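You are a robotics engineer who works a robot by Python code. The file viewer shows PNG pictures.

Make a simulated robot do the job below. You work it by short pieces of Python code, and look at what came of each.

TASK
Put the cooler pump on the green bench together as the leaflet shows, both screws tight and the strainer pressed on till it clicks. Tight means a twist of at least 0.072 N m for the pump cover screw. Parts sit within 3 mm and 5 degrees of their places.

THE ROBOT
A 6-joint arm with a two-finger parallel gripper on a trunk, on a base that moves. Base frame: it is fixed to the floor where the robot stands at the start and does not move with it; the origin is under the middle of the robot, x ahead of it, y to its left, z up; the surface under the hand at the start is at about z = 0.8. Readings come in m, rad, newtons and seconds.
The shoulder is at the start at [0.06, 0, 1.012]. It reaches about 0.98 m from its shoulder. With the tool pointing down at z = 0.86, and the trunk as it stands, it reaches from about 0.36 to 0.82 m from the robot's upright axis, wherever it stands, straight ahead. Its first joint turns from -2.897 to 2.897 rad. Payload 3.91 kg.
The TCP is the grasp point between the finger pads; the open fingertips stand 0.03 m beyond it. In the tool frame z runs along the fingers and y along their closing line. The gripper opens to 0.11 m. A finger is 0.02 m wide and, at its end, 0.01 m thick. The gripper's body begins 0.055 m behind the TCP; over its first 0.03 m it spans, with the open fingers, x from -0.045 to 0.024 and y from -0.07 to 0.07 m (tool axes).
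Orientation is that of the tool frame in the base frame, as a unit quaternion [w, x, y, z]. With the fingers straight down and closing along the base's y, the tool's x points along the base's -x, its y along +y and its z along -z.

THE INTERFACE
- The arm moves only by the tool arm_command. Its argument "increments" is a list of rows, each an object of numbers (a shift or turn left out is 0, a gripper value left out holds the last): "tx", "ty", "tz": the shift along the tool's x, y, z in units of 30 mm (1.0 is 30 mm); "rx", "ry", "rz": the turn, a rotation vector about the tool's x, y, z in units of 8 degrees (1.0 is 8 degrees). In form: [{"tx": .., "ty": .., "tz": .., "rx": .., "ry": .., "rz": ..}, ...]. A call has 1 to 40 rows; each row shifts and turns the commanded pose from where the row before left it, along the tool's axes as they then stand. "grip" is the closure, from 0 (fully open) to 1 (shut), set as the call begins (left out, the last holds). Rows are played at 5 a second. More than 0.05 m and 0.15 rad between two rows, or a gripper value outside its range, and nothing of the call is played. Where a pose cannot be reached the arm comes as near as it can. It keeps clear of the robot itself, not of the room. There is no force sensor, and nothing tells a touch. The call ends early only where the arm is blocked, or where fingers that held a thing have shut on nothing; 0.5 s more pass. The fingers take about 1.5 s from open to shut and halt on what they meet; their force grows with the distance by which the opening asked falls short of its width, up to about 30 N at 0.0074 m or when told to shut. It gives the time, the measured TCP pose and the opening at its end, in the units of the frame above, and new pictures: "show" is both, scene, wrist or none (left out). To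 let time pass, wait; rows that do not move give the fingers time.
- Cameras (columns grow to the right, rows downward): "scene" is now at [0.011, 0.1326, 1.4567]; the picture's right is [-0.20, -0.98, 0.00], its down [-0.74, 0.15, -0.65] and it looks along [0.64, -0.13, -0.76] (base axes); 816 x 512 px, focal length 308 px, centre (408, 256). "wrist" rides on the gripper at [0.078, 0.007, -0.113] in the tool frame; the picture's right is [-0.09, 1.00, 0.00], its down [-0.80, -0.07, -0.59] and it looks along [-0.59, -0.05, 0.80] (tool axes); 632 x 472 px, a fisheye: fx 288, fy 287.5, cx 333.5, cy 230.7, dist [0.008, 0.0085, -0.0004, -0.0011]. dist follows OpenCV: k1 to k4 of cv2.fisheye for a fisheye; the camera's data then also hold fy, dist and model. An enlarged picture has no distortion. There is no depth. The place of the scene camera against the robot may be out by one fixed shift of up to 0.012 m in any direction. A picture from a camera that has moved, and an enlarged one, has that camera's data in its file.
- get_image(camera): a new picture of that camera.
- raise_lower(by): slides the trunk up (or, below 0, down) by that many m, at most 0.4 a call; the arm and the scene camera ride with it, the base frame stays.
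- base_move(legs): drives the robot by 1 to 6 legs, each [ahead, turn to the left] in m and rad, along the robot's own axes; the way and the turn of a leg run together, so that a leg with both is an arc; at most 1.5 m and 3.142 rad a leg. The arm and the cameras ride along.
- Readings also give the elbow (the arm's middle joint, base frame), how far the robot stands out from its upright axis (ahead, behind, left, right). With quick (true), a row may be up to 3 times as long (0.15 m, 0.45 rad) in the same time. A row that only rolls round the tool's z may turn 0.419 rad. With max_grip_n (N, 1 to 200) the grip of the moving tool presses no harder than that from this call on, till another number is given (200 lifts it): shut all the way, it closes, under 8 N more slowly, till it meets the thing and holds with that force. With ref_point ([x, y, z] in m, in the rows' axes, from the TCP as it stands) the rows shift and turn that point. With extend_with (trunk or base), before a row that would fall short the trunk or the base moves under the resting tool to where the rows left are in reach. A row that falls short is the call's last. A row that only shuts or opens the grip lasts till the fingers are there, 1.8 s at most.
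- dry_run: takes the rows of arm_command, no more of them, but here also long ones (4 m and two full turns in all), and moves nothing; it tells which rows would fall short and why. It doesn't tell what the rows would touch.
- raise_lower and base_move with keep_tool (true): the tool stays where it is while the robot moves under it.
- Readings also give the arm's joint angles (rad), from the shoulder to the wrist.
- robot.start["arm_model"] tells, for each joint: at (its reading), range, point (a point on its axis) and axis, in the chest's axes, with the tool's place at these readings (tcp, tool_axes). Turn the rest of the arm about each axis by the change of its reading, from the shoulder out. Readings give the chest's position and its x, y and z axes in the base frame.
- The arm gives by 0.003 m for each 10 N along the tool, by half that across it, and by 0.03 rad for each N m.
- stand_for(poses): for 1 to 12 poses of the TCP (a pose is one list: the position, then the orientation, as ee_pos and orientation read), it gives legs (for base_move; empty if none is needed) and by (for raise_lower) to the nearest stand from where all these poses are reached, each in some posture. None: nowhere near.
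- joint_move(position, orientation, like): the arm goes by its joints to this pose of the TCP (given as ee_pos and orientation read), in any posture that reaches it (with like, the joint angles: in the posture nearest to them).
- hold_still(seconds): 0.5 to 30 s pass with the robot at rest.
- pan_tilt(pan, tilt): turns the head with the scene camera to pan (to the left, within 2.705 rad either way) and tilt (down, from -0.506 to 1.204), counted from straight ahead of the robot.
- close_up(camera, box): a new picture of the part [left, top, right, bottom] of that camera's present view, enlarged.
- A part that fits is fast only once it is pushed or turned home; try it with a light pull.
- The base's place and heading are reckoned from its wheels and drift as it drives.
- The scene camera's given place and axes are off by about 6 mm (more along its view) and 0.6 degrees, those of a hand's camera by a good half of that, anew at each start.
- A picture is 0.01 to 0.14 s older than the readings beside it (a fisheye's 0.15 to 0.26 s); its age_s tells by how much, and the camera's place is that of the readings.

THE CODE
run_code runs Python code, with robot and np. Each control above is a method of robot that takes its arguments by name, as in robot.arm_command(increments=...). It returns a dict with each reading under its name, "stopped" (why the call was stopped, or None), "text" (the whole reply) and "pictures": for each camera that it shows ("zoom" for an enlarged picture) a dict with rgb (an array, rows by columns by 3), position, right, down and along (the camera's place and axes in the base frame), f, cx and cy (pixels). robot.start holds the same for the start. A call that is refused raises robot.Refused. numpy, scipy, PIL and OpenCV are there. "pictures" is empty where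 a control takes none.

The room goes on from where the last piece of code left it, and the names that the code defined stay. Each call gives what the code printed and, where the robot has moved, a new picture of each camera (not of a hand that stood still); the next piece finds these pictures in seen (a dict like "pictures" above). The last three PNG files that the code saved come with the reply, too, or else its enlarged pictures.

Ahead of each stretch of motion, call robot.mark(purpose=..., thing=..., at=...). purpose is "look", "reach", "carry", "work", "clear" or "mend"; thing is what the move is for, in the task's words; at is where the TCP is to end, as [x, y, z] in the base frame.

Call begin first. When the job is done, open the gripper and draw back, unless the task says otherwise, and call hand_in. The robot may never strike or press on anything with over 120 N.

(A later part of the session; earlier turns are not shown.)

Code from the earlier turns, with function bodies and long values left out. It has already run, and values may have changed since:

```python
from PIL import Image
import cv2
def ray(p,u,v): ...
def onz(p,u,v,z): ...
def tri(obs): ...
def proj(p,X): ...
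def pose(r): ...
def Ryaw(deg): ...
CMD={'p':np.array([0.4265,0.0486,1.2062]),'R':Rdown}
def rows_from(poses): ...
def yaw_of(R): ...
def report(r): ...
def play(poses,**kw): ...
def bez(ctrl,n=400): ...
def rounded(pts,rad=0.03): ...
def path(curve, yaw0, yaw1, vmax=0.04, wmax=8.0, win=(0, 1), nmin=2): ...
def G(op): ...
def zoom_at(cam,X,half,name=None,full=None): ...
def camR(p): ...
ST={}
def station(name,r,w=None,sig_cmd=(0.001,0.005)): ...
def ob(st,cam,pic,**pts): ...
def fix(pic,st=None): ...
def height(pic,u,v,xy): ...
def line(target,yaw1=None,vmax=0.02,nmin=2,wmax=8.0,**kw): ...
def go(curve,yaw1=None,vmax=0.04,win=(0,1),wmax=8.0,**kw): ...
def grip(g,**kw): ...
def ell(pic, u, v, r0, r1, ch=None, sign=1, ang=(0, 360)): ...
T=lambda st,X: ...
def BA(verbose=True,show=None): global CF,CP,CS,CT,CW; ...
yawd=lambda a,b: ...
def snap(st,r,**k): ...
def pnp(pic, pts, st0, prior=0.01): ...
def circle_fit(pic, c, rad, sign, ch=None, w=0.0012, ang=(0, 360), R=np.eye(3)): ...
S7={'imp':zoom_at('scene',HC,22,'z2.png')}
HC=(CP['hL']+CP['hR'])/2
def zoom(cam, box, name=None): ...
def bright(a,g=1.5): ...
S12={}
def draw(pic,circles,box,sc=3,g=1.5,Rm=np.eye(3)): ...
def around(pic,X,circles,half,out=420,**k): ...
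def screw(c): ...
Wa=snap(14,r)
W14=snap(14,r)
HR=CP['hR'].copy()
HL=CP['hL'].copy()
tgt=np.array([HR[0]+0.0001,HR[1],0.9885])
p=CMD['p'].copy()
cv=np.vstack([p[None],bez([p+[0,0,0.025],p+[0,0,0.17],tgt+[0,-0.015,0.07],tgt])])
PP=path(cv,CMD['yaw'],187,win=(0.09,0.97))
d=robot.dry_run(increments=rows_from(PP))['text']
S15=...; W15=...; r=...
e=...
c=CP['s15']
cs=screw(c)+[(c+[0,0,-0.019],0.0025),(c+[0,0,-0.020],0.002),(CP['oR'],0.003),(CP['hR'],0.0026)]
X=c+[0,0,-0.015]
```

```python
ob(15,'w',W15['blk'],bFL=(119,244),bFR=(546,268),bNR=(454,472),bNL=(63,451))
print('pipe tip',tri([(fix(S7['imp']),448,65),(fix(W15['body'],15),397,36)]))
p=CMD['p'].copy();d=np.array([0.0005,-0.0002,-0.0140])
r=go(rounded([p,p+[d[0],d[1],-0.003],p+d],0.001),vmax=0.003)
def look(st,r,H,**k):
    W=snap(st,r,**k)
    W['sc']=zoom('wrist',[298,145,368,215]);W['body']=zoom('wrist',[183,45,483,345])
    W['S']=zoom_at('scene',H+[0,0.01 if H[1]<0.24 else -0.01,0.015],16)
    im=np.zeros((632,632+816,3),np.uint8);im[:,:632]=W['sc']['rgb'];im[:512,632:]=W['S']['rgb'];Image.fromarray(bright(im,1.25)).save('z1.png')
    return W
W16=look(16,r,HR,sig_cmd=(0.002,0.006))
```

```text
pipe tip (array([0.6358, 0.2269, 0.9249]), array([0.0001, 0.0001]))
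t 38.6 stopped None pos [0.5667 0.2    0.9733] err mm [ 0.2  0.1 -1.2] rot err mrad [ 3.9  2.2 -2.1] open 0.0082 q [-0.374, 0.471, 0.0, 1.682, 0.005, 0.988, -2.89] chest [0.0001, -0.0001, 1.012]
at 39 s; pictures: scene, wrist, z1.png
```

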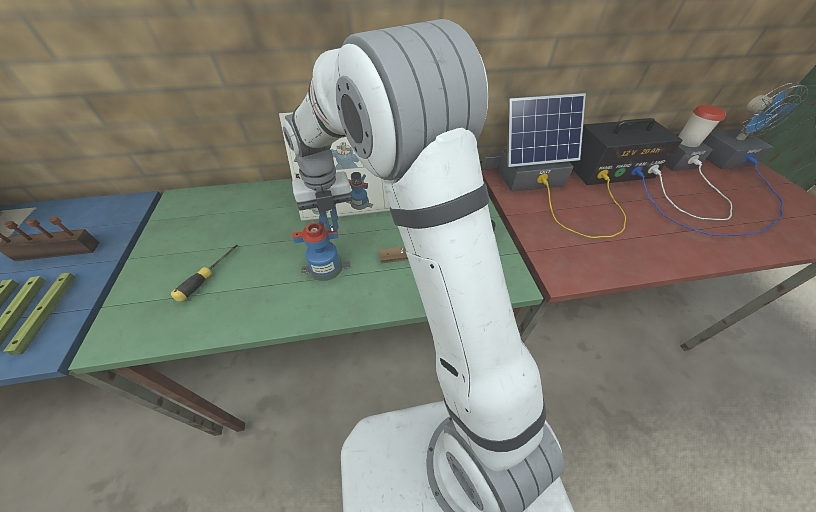

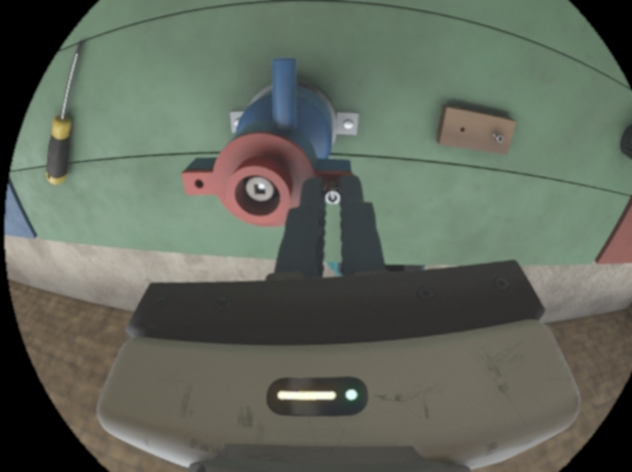

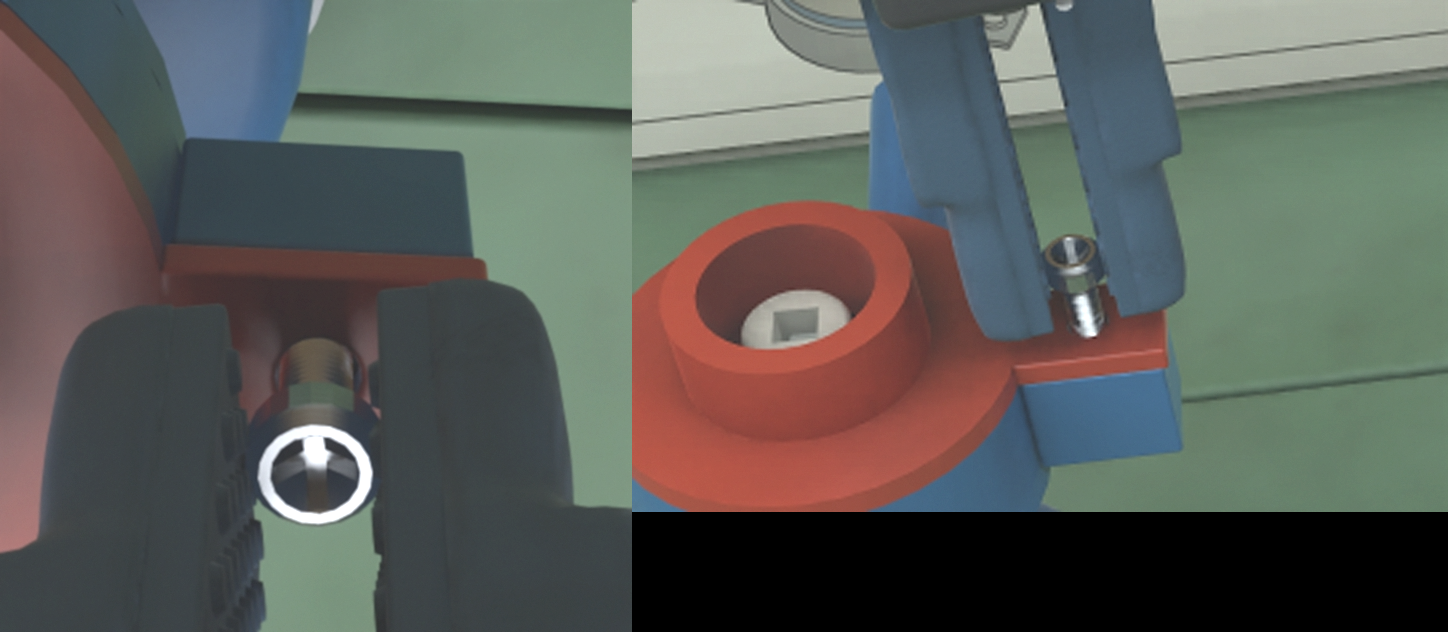

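```python
print('head z',height(fix(W16['S']),439,251,HR),height(fix(S15['body']),421,185,HR))
r=line(CMD['p']+[0,0,-0.0045],vmax=0.002)
W17=look(17,r,HR,sig_cmd=(0.003,0.006))
Image.fromarray(W17['body']['rgb']).save('z2.png')
```

```text
head z 0.9510911261246648 0.9644084402502408
t 39.6 stopped None pos [0.5663 0.2004 0.9704] err mm [-0.2  0.5  0.4] rot err mrad [ 3.9  2.2 -2.1] open 0.0082 q [-0.374, 0.476, 0.0, 1.688, 0.005, 0.979, -2.89] chest [0.0002, -0.0, 1.012]
at 40 s; pictures: scene, wrist, z1.png, z2.png
```

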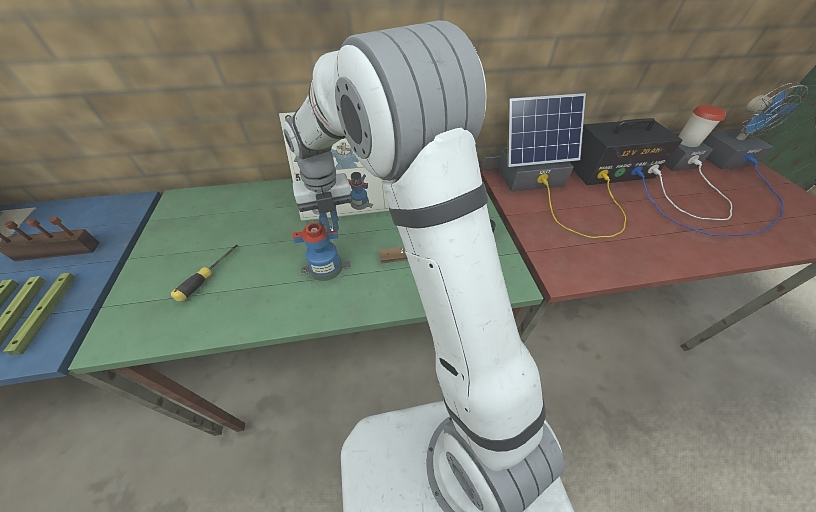

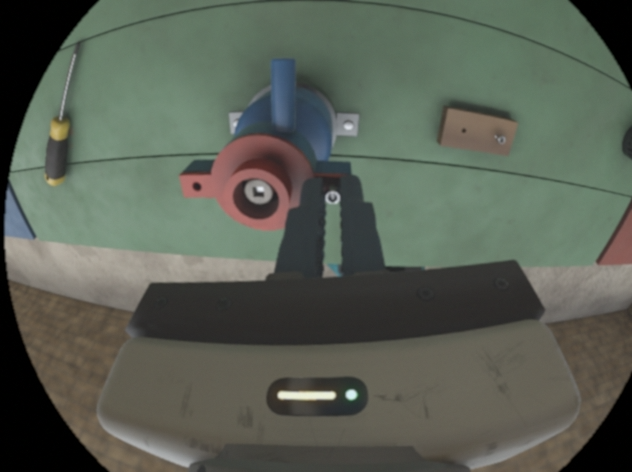

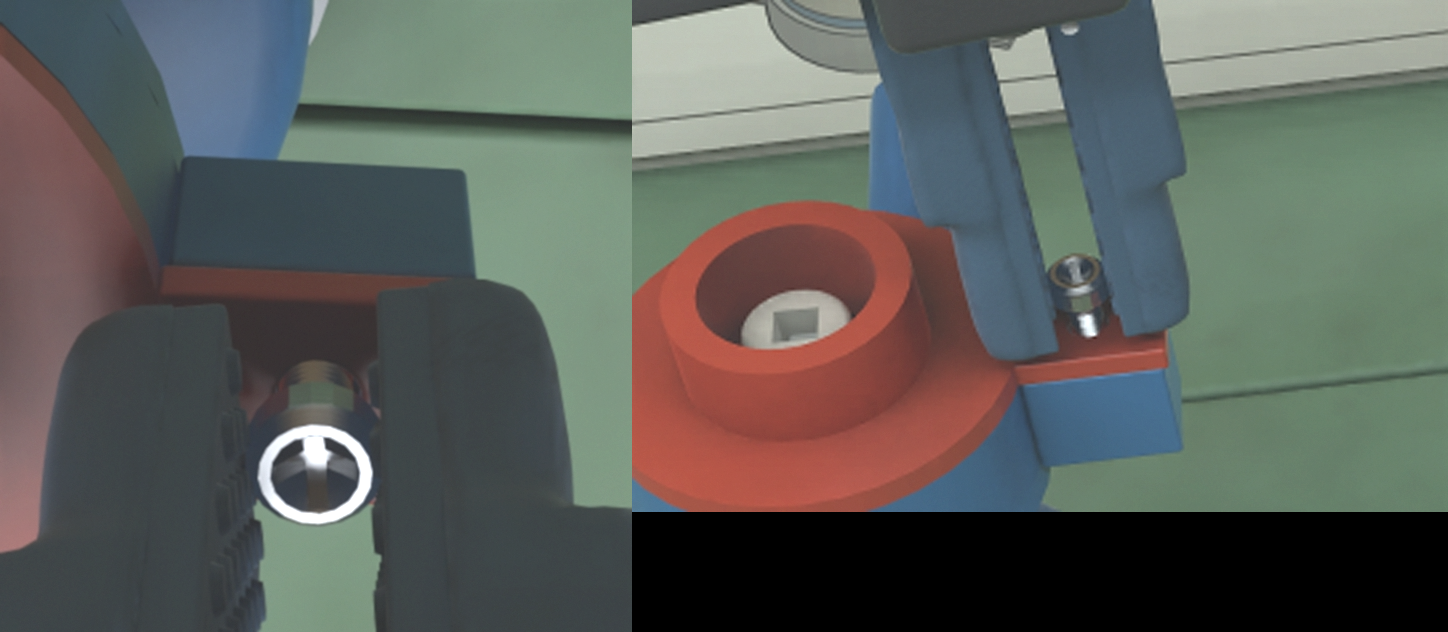

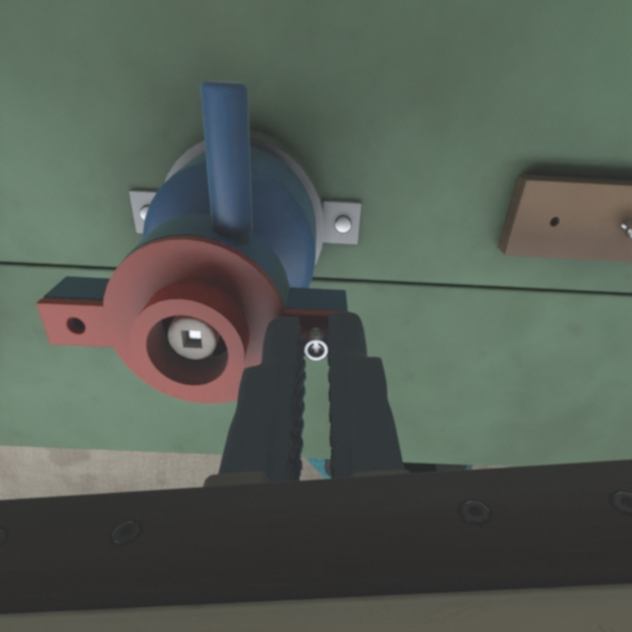

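```python
def match(ref,box,img,search=60):
    x0,y0,x1,y1=box;t=ref[y0:y1,x0:x1];X0=max(0,x0-search);Y0=max(0,y0-search)
    m=cv2.matchTemplate(img[Y0:y1+search,X0:x1+search],t,cv2.TM_CCOEFF_NORMED);j,i=np.unravel_index(m.argmax(),m.shape)
    f=lambda a,b,c:0.5*(a-c)/(a-2*b+c)
    di=f(*m[j,i-1:i+2]) if 0<i<m.shape[1]-1 else 0;dj=f(*m[j-1:j+2,i]) if 0<j<m.shape[0]-1 else 0
    return np.array([X0+i+di-x0,Y0+j+dj-y0]),round(float(m.max()),3)
Sn=zoom_at('scene',HR+[0,0.01,0.015],16)
for im in (W16['S'],W17['S'],Sn):
    d,q=match(S15['body']['rgb'],(398,165,446,205),im['rgb'],110);uv=np.array([421,185])+d;s=fix(im);z=height(s,*uv,HR);print(uv,q,z,onz(s,*uv,z))
print(CMD['p'])
```

```text
[437.9361 251.6372] 0.944 0.9510124708975767 [0.5659 0.1999 0.951 ]
[442.5367 271.3695] 0.926 0.946989184230297 [0.5659 0.2    0.947 ]
[442.5361 271.3687] 0.926 0.9469893617298122 [0.5659 0.2    0.947 ]
[0.5665 0.1999 0.97  ]
at 40 s; pictures: 162_zoom.png
```

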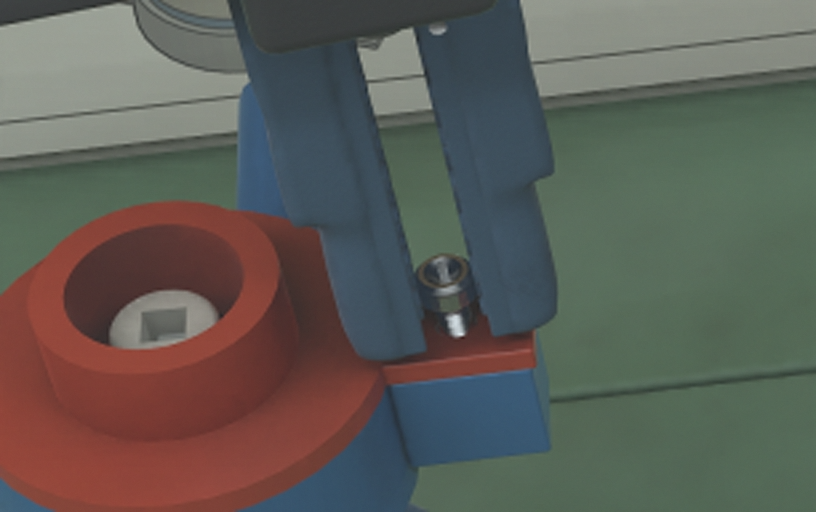

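```python
def headz(im,H=None,ref=None):
    H=HR if H is None else H
    d,q=match(S15['body']['rgb'],(398,165,446,205),im['rgb'],130);uv=np.array([421,185])+d;s=fix(im);z=height(s,*uv,H);print('head',uv,q,onz(s,*uv,z),'vs cmd',round((z-CMD['p'][2])*1000,2));return z
r=line(CMD['p']+[0,0,-0.003],vmax=0.002)
W18=look(18,r,HR,sig_cmd=(0.003,0.006));headz(W18['S'])
```

```text
t 40.1 stopped None pos [0.5664 0.2011 0.9685] err mm [-0.1  1.2  1.5] rot err mrad [ 3.9  2.2 -2.1] open 0.0082 q [-0.374, 0.478, 0.0, 1.689, 0.005, 0.974, -2.889] chest [-0.0002, -0.0001, 1.012]
head [445.6594 286.5982] 0.943 [0.5659 0.2001 0.9439] vs cmd -23.12
at 40 s; pictures: scene, wrist, z1.png
```

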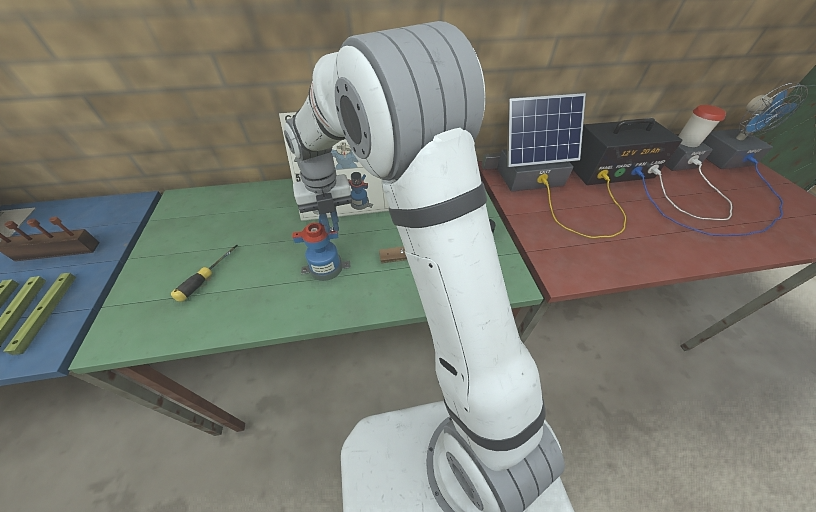

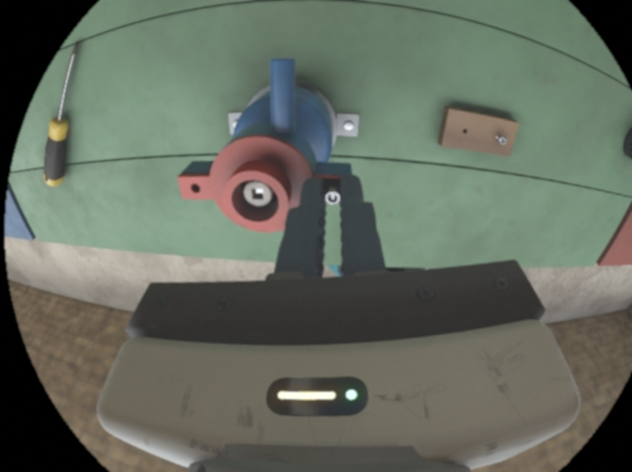

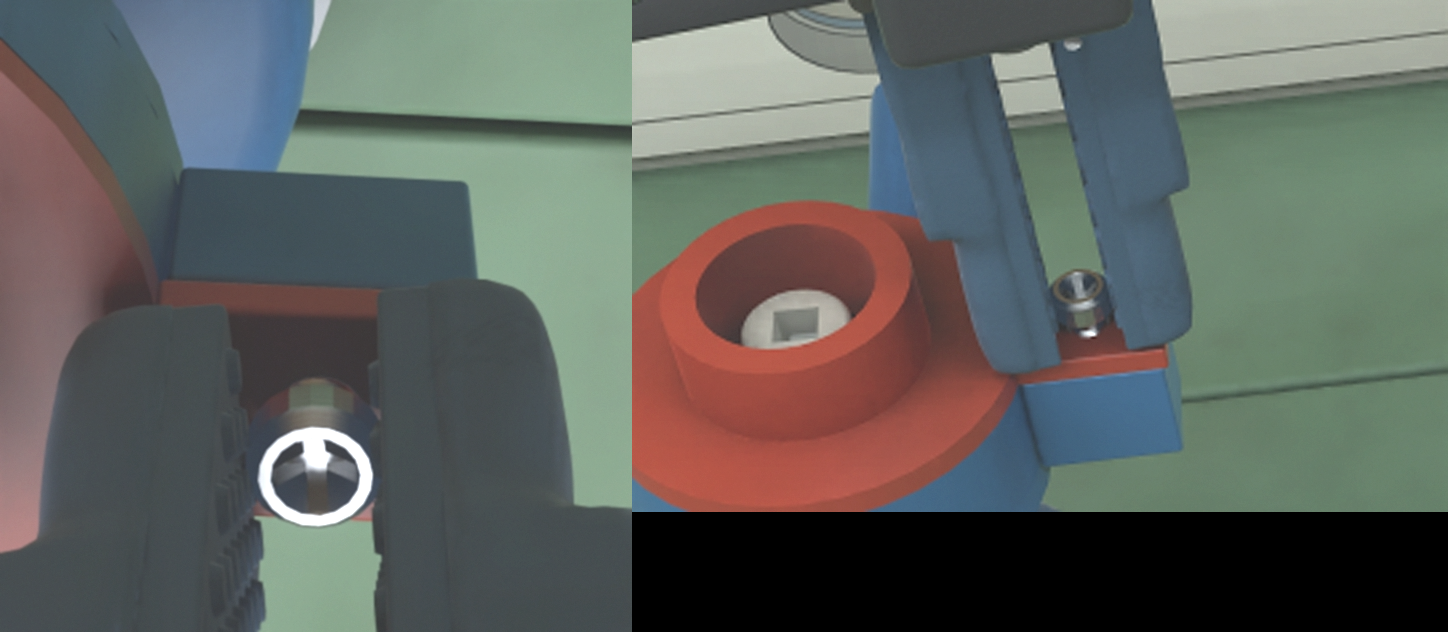

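```python
def roll_poses(y1,dz0=0.0,dz1=0.0,step=23.5,pre=0):
    y0=CMD['yaw'];p=CMD['p'].copy();s=np.sign(y1-y0);tot=abs(y1-y0)
    n=int(np.ceil((tot-16)/step));Y=[y0+s*8]+[y0+s*(8+(tot-16)*(i+1)/n) for i in range(n)]+[y1]
    Z=[dz0]*(n+1)+[dz0+dz1]
    return [(p,Ryaw(y0))]*pre+[(p+[0,0,z],Ryaw(y)) for y,z in zip(Y,Z)]
def clean(rows): return [{k:(0.0 if abs(v)<1e-9 else v) for k,v in r.items()} for r in rows]
_rf=rows_from
def rows_from(poses,_rf=_rf): return clean(_rf(poses))
def roll(y1,dz0=0.0,dz1=0.0,step=23.5,pre=0,**kw):
    r=play(roll_poses(y1,dz0,dz1,step,pre),**kw);CMD['yaw']=y1;return r
d=robot.dry_run(increments=rows_from(roll_poses(-146,-0.001)))['text'];print(d)
if 'every row' in d:
    robot.mark(purpose='work',thing='first pump cover screw',at=(CMD['p']+[0,0,-0.001]).round(4).tolist())
    r=roll(-146,-0.001)
    W19=look(19,r,HR,sig_cmd=(0.003,0.01));headz(W19['S'])
    Image.fromarray(W19['body']['rgb']).save('z2.png')
```

```text
every row is in reach
t 43.7 stopped None pos [0.5655 0.2004 0.9678] err mm [-1.   0.5  1.8] rot err mrad [-1.9 -0.6 -0.5] open 0.0082 q [-0.377, 0.48, 0.0, 1.691, 0.0, 0.972, 2.925] chest [-0.0, -0.0001, 1.012]
head [450.0032 288.9375] 0.497 [0.5659 0.1996 0.9432] vs cmd -22.77
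at 44 s; pictures: scene, wrist, z1.png, z2.png
```

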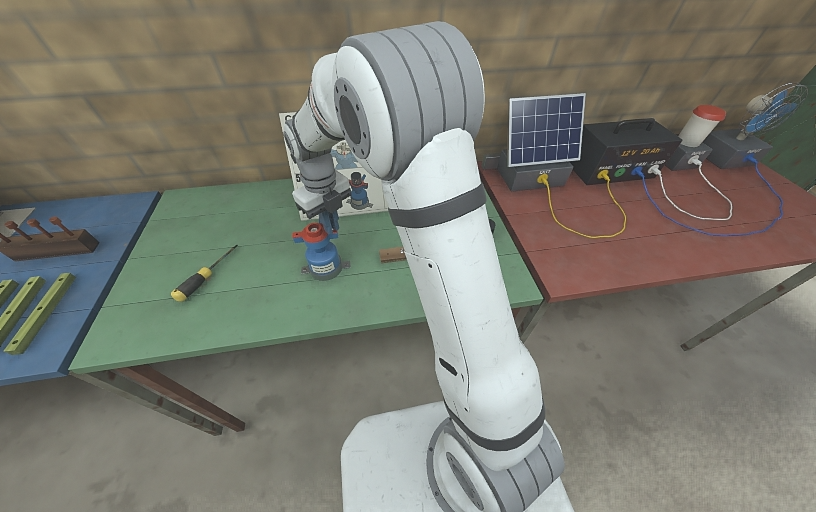

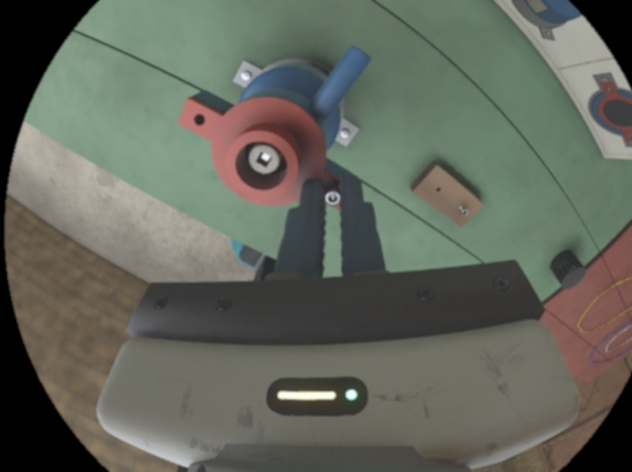

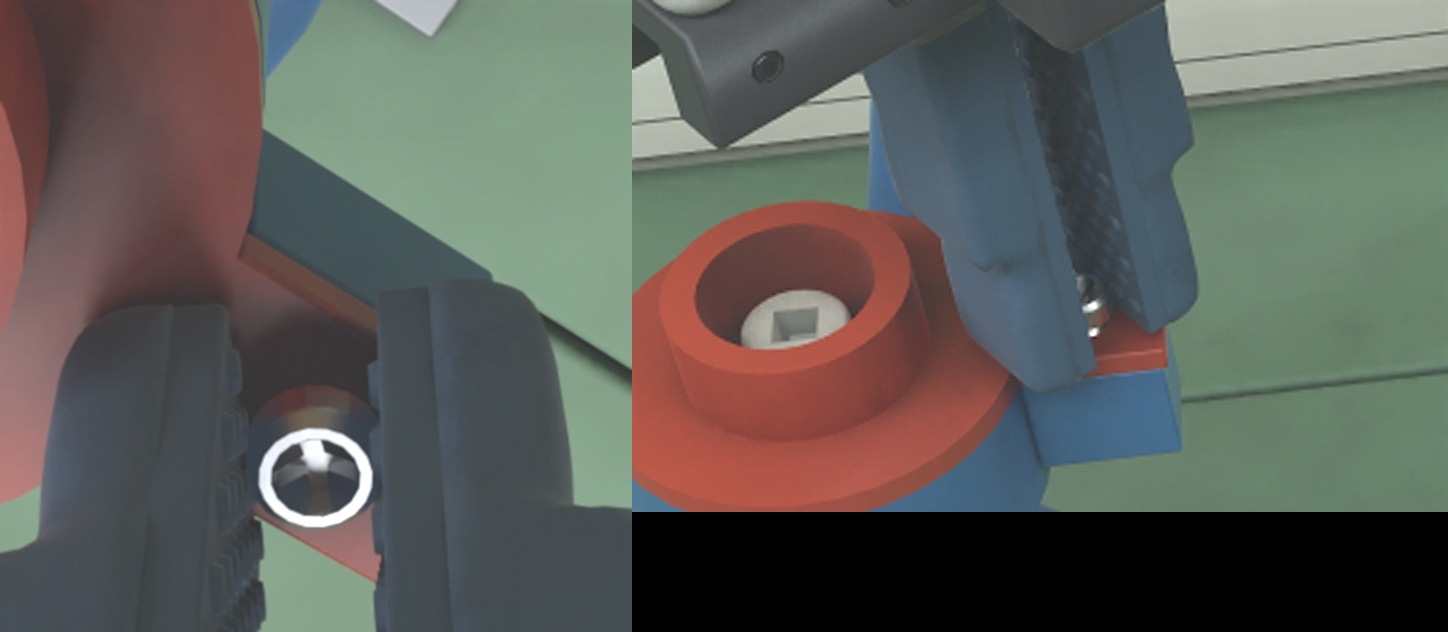

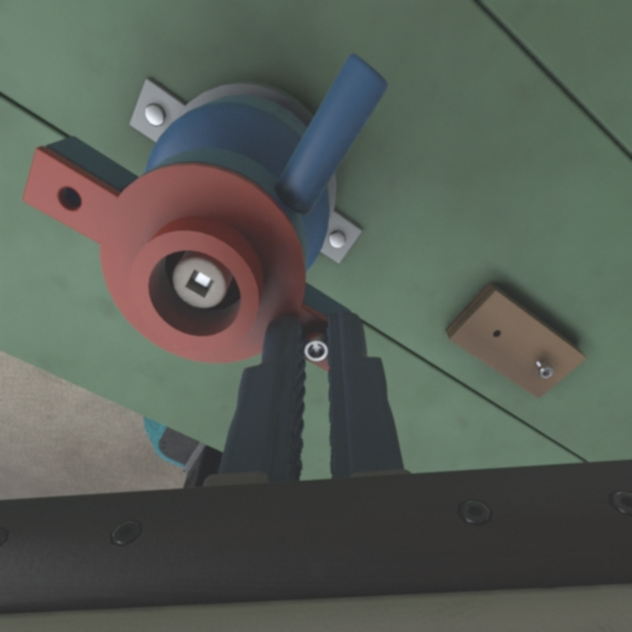

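```python
r=grip(G(0.0135))
r=roll(187,0.0005)
W20=look(20,r,HR);headz(W20['S'])
```

```text
t 44.2 stopped None pos [0.5656 0.2004 0.9677] err mm [-0.9  0.5  1.7] rot err mrad [-0.6  1.9 -4.9] open 0.0135 q [-0.377, 0.48, 0.0, 1.691, 0.0, 0.97, 2.93] chest [-0.0, -0.0001, 1.012]
t 47.8 stopped None pos [0.5657 0.2004 0.9677] err mm [-0.8  0.5  1.2] rot err mrad [ 0.1 -2.   3.9] open 0.0134 q [-0.377, 0.478, 0.0, 1.693, 0.0, 0.969, -2.889] chest [-0.0001, -0.0001, 1.012]
head [447.8889 290.4451] 0.815 [0.5659 0.1999 0.943 ] vs cmd -23.47
at 48 s; pictures: scene, wrist, z1.png
```

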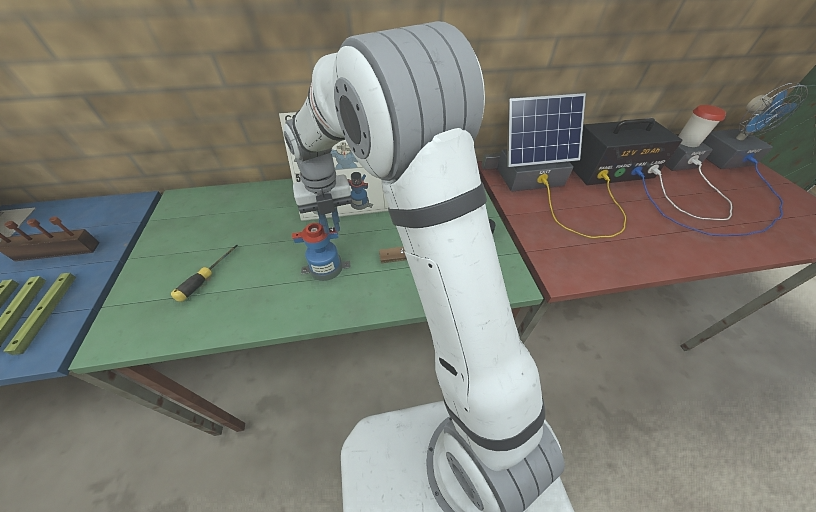

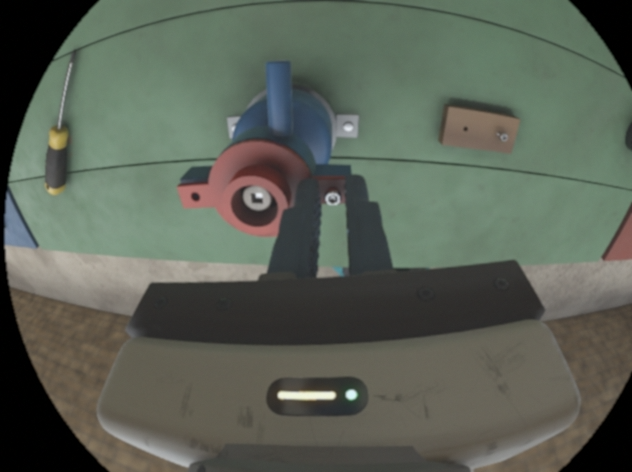

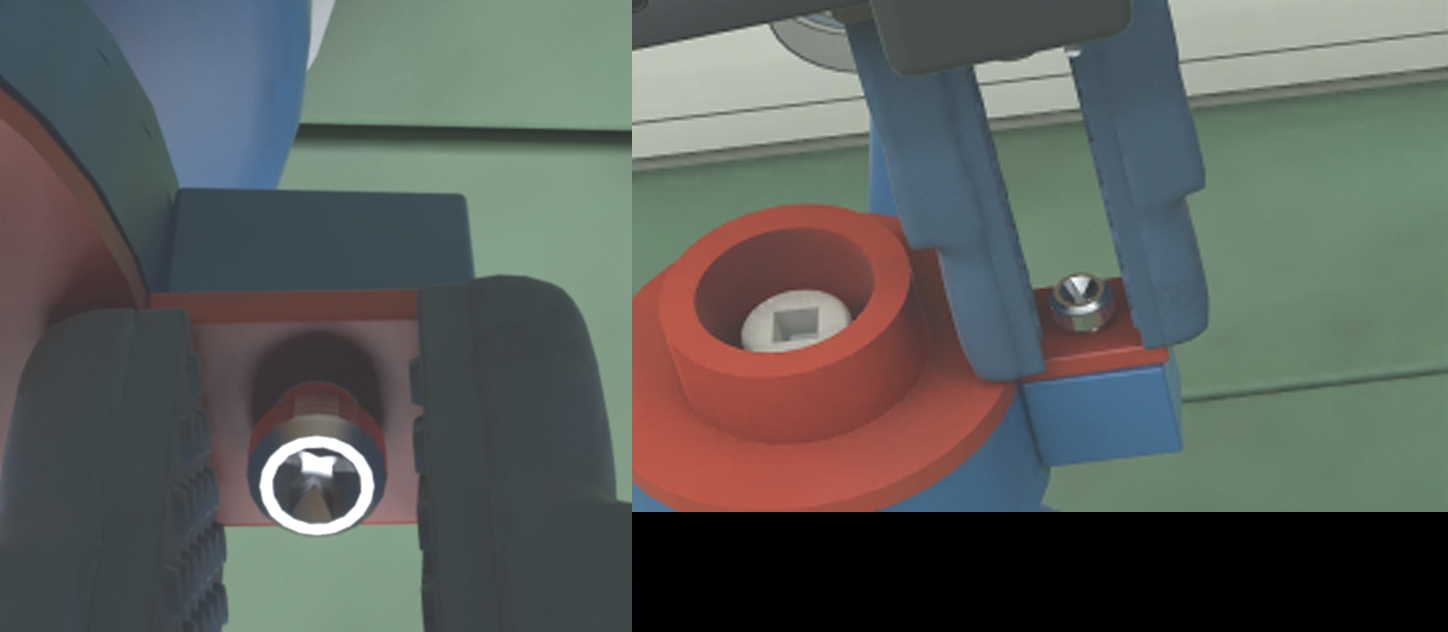

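```python
S20=zoom_at('scene',HC,20)
Image.fromarray(np.vstack([S12['body']['rgb'][100:480],S20['rgb'][100:480]])).save('z1.png')
def cover_state(pic):
    s=fix(pic);out=[]
    for H in (HL,HR):
        c=np.array([H[0],H[1],0.9359])
        for w in (0.0022,0.001): c,rad,q=circle_fit(s,c,0.003,1,w=w,ch=(1,0,0))
        out.append(c);print('hole',((c-H)[:2]*1000).round(2),rad,q)
    c=np.array([HC[0],HC[1],0.9499])
    for w in (0.002,0.001): c,rad,q=circle_fit(s,c,0.0128,1,w=w,ch=(1,0,0))
    print('collar',((c-HC)[:2]*1000).round(2),rad,q)
cover_state(S12['body']);cover_state(S20)
print(S12['body']['cx'],S20['cx'],S12['body']['cy'],S20['cy'])
```

```text
hole [0.22 0.04] 0.00301 0.033
hole [ 0.49 -0.22] 0.00303 0.034
collar [ 0.8  -0.16] 0.01292 0.032
hole [-1.9   0.18] 0.00301 0.033
hole [0.6  1.76] 0.00263 0.196
collar [0.22 0.05] 0.0129 0.042
1555.5 1555.5 562.0 562.0
at 48 s; pictures: z1.png
```

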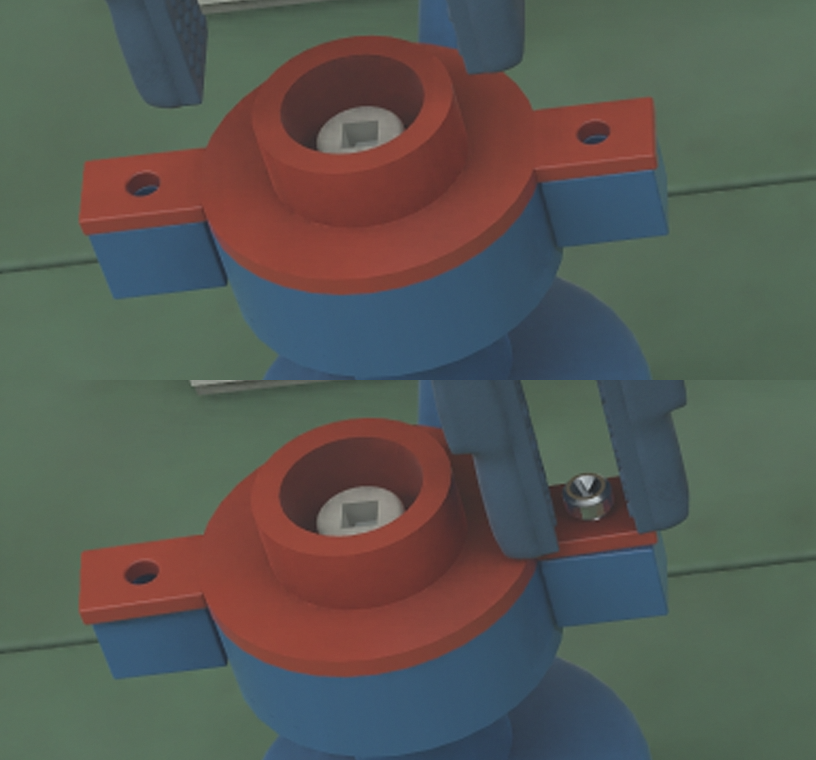

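```python
for k in (16,17,18,19,20,6,7,10): ST.pop(k,None)
BA(False,show=['scR','hL','hR'])
SC2=CP['scR'].copy()
tgt=np.array([SC2[0],SC2[1],0.8605])
robot.mark(purpose='reach',thing='second pump cover screw',at=[float(SC2[0]),float(SC2[1]),0.8495])
p=CMD['p'].copy()
cv=np.vstack([p[None],bez([p+[0,0,0.015],p+[0,0,0.07],[tgt[0],tgt[1],1.05],tgt+[0,0,0.025]]),tgt[None]])
PP=path(cv,CMD['yaw'],170,win=(0.2,0.9),vmax=0.03);print(np.array([np.r_[a,yaw_of(b)] for a,b in PP]))
d=robot.dry_run(increments=rows_from(PP))['text'];print(d)
if 'every row' in d:
    r=go(cv,170,win=(0.2,0.9),vmax=0.03)
    W21=snap(21,r);S21={}
    W21['sc']=zoom('wrist',[298,145,368,215],'z1.png')
    W21['blk']=zoom('wrist',[210,90,390,270],'z2.png')
    S21['sc']=zoom_at('scene',SC2+[0,0,0.01],16,'z3.png')
```

```text
cost 105.7 n 454
st 15 vs read [-0.8 -1.6  1.1] vs cmd [-0.5  0.1  1.2] [-1.   1.3 -0.8]
hL [0.5677 0.282  0.9326] [0.3 0.3 0.7]
hR [0.5657 0.2002 0.9326] [0.3 0.2 0.7]
scR [0.5716 0.0308 0.8244] [0.3 0.3 0.7]
  big 3 s eRN [-3.4  2.5]
  big 12 w mRN [-1.   2.7]
  big 12 s mRF [ 2.6 -0.6]
[[   0.5665    0.1999    0.9723 -173.    ]
 [   0.5665    0.1987    0.9895 -173.    ]
 [   0.567     0.1804    1.0096 -173.    ]
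 [   0.5679    0.1519    1.0182 -174.4554]
 [   0.5688    0.1221    1.0172 -176.7906]
 [   0.5697    0.0938    1.008  -179.1257]
 [   0.5704    0.0693    0.991   178.5391]
 [   0.571     0.0506    0.9678  176.2039]
 [   0.5713    0.0385    0.9405  173.8688]
 [   0.5715    0.0323    0.9112  171.5336]
 [   0.5716    0.0308    0.8834  170.    ]
 [   0.5716    0.0308    0.8662  170.    ]
 [   0.5716    0.0308    0.8605  170.    ]]
every row is in reach
t 50.9 stopped None pos [0.5719 0.031  0.8582] err mm [ 0.3  0.2 -2.3] rot err mrad [ 3.6 -4.3  0.3] open 0.0135 q [-0.059, 0.574, 0.0, 1.885, 0.003, 0.681, -2.913] chest [0.0003, -0.0, 1.012]
at 51 s; pictures: scene, wrist, z1.png, z2.png, z3.png
```

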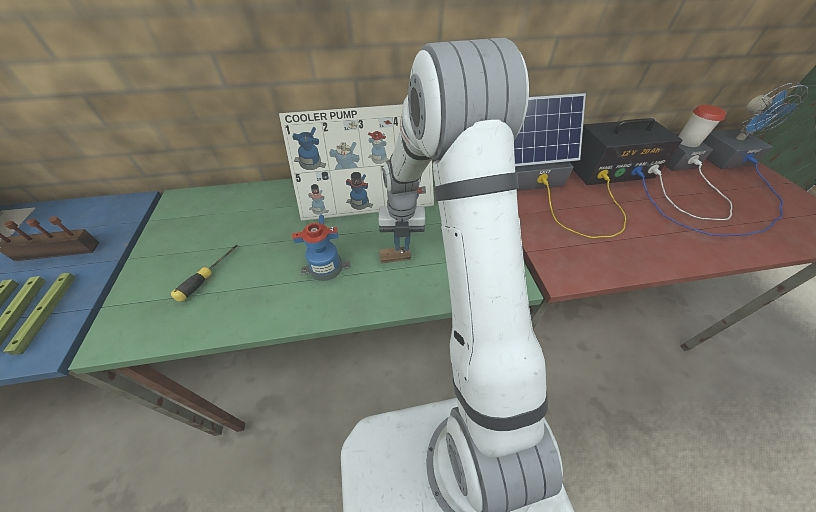

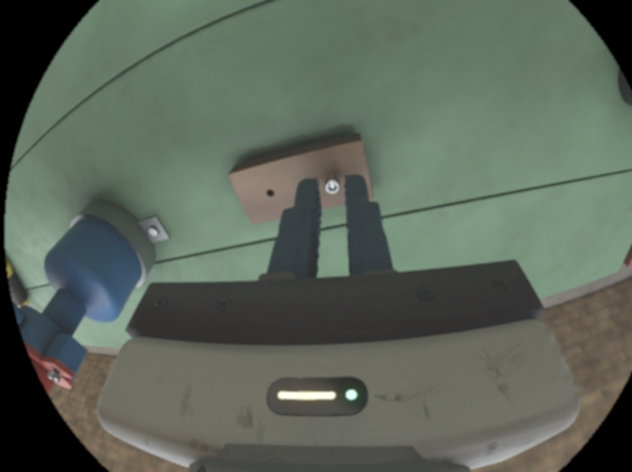

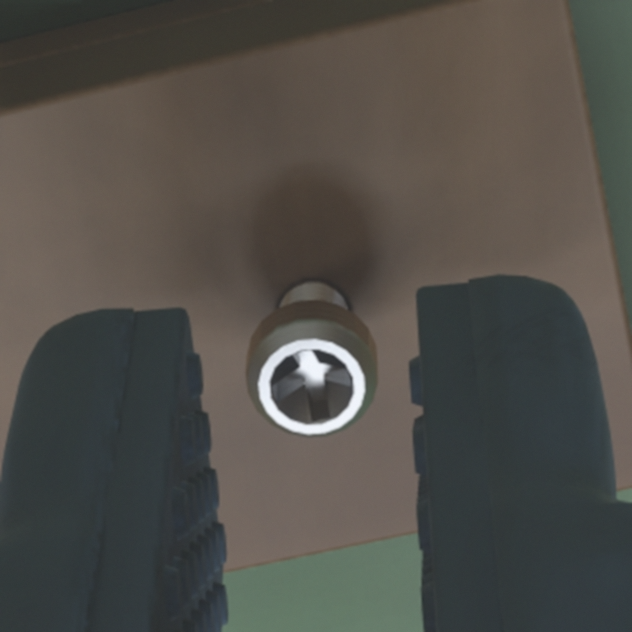

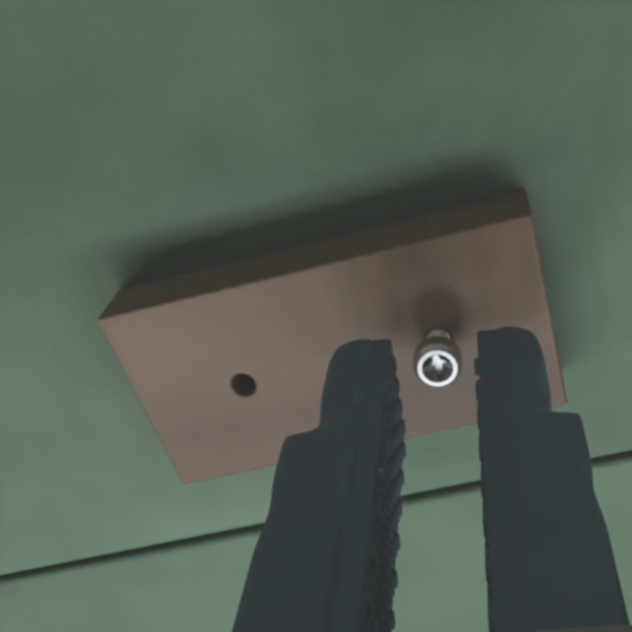

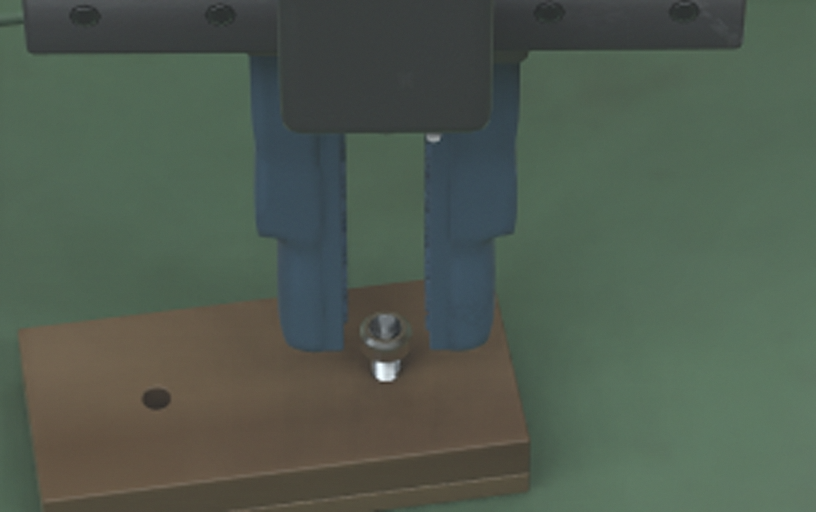

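```python
e=ell(W21['sc'],312,386,42,62,sign=-1);print(e)
ob(21,'w',W21['blk'],bFL=(98,320),bFR=(532,214),bNR=(566.5,403),bNL=(184,484))
ob(21,'w',W21['sc'],s21=e[0],Fpm=(185,308,3),Fpp=(417,288,3))
ob(21,'s',S21['sc'],s21=(385,328,2),Fmm=(342,350,3),Fmp=(430,349.5,3))
BA(False,show=['s21','scR'])
t=T(21,CP['s21']);print('head in tool',t)
S21['cov']=zoom_at('scene',HC,20,'z3.png');cover_state(S21['cov'])
if abs(t[0])<0.002 and abs(t[1])<0.0015:
    tgt=CMD['p']+CT[21][1]@(t-[0,0,0.0247])
    r=line(tgt,vmax=0.008)
    r=grip(1.0,max_grip_n=20)
    W22=snap(22,r);ST.pop(22)
    W22['sc']=zoom('wrist',[298,145,368,215],'z1.png')
    print(ell(W22['sc'],315,474,44,66,sign=-1),ell(W15['sc'],315,474,44,66,sign=-1))
```

```text
((311.29, 386.23), (95.1, 106.6))
cost 111.8 n 477
st 21 vs read [-0.6 -0.3  1.7] vs cmd [-0.2 -0.1 -0.6] [ 1.  -4.   1.9]
s21 [0.5718 0.031  0.8243] [0.3 0.2 0.7]
scR [0.5717 0.0308 0.8242] [0.3 0.2 0.6]
  big 3 s eRN [-3.4  2.5]
  big 12 w mRN [-1.   2.7]
  big 12 s mRF [ 2.5 -0.6]
head in tool [ 0.0003 -0.0003  0.0356]
hole [-1.71  0.27] 0.00302 0.021
hole [1.2  0.05] 0.00206 0.057
collar [0.34 0.05] 0.01292 0.033
t 51.7 stopped None pos [0.5724 0.0317 0.8488] err mm [ 0.5  0.6 -0.8] rot err mrad [ 3.6 -4.3  0.3] open 0.0135 q [-0.059, 0.593, 0.0, 1.887, 0.003, 0.658, -2.911] chest [-0.0, -0.0001, 1.012]
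t 52.9 stopped None pos [0.5728 0.0317 0.8492] err mm [ 0.9  0.6 -0.4] rot err mrad [ 3.6 -4.3  0.3] open 0.0083 q [-0.059, 0.593, 0.0, 1.885, 0.003, 0.66, -2.911] chest [0.0002, -0.0001, 1.012]
((315.1, 480.6), (98.5, 113.4)) ((314.8, 473.82), (98.5, 113.6))
at 53 s; pictures: scene, wrist, z3.png, z1.png
```

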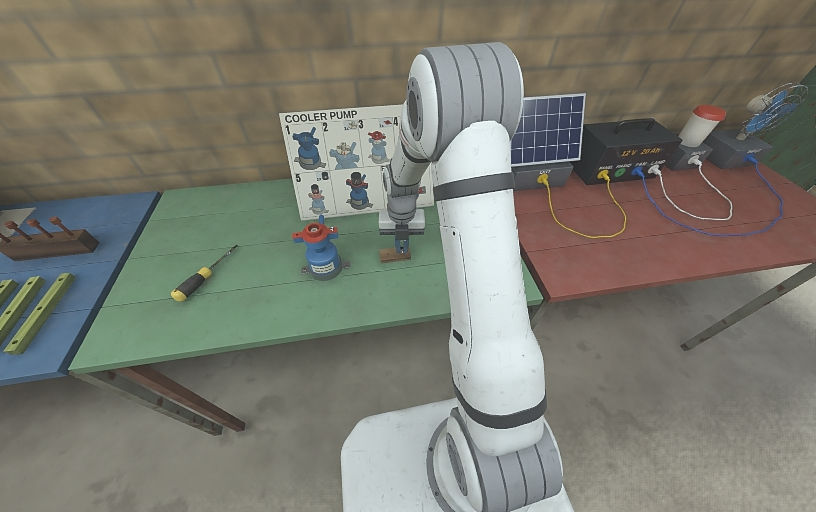

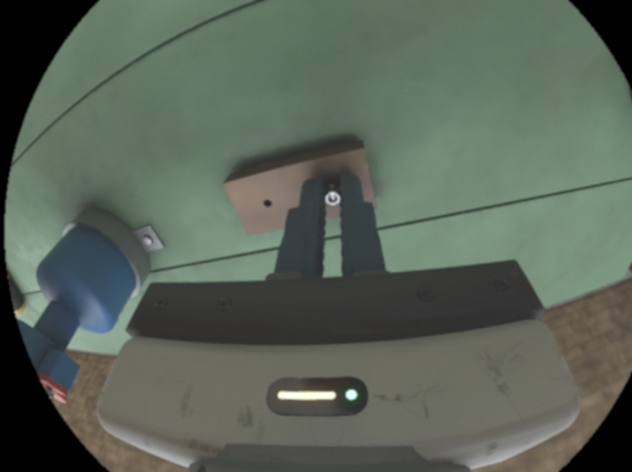

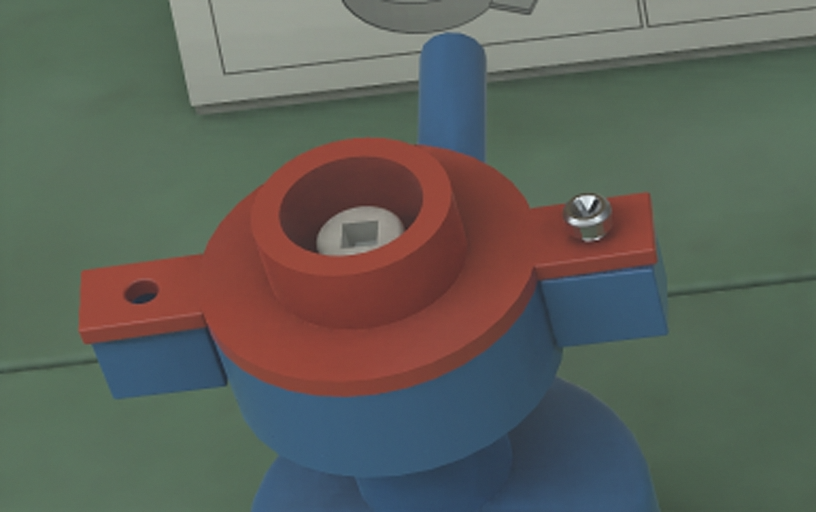

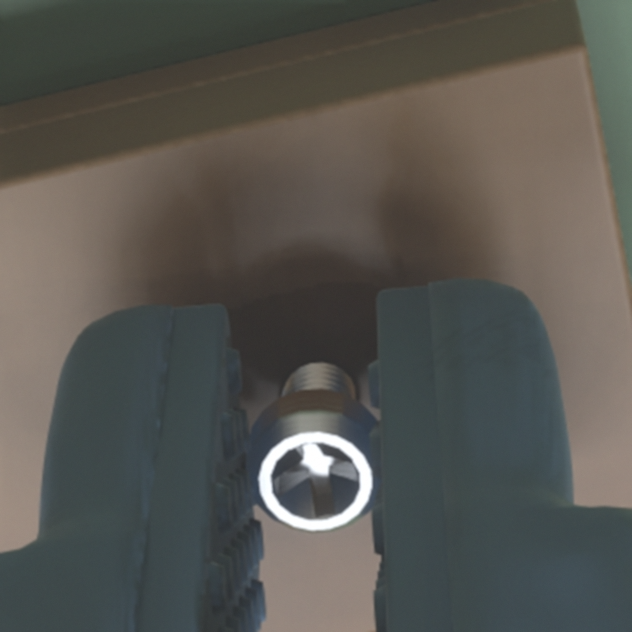

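```python
HL=CP['hL'].copy();HR=CP['hR'].copy();HC=(HL+HR)/2
cover_state(S21['cov'])
tgt=np.array([HL[0]-0.0013,HL[1]+0.0002,0.987])
robot.mark(purpose='carry',thing='second pump cover screw',at=[float(HL[0]),float(HL[1]),0.967])
p=CMD['p'].copy()
cv=np.vstack([p[None],bez([p+[0,0,0.025],p+[0,0,0.19],tgt+[0,-0.005,0.10],tgt])])
PP=path(cv,CMD['yaw'],197,win=(0.1,0.9),vmax=0.03)
print(np.array([np.r_[a,yaw_of(b)] for a,b in PP]))
d=robot.dry_run(increments=rows_from(PP))['text'];print(d)
if 'every row' in d:
    r=go(cv,197,win=(0.1,0.9),vmax=0.03)
    W23=look(23,r,HL)
    Image.fromarray(W23['body']['rgb']).save('z2.png')
```

```text
hole [-1.69  0.16] 0.00302 0.019
hole [ 1.25 -0.08] 0.00205 0.052
collar [0.26 0.09] 0.01291 0.029
[[   0.5719    0.0311    0.8539  170.    ]
 [   0.5719    0.0311    0.8667  170.    ]
 [   0.5719    0.0316    0.888   170.    ]
 [   0.5718    0.0366    0.9158  172.3433]
 [   0.5716    0.047     0.9427  174.8249]
 [   0.5712    0.0624    0.9671  177.3065]
 [   0.5708    0.082     0.9884  179.7881]
 [   0.5703    0.1048    1.0062 -177.7303]
 [   0.5697    0.1299    1.0203 -175.2486]
 [   0.5692    0.1569    1.0308 -172.767 ]
 [   0.5685    0.185     1.0373 -170.2854]
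 [   0.5679    0.2139    1.039  -167.8038]
 [   0.5673    0.2424    1.0344 -165.3222]
 [   0.5668    0.2669    1.0208 -163.    ]
 [   0.5665    0.2788    1.0035 -163.    ]
 [   0.5665    0.2819    0.9912 -163.    ]
 [   0.5665    0.2823    0.987  -163.    ]]
every row is in reach
t 56.8 stopped None pos [0.5672 0.2819 0.985 ] err mm [ 0.7 -0.4 -2. ] rot err mrad [ 2.3 -1.7 -1.6] open 0.0082 q [-0.508, 0.538, 0.0, 1.536, 0.002, 1.065, -2.93] chest [0.0002, -0.0001, 1.012]
at 57 s; pictures: scene, wrist, z1.png, z2.png
```

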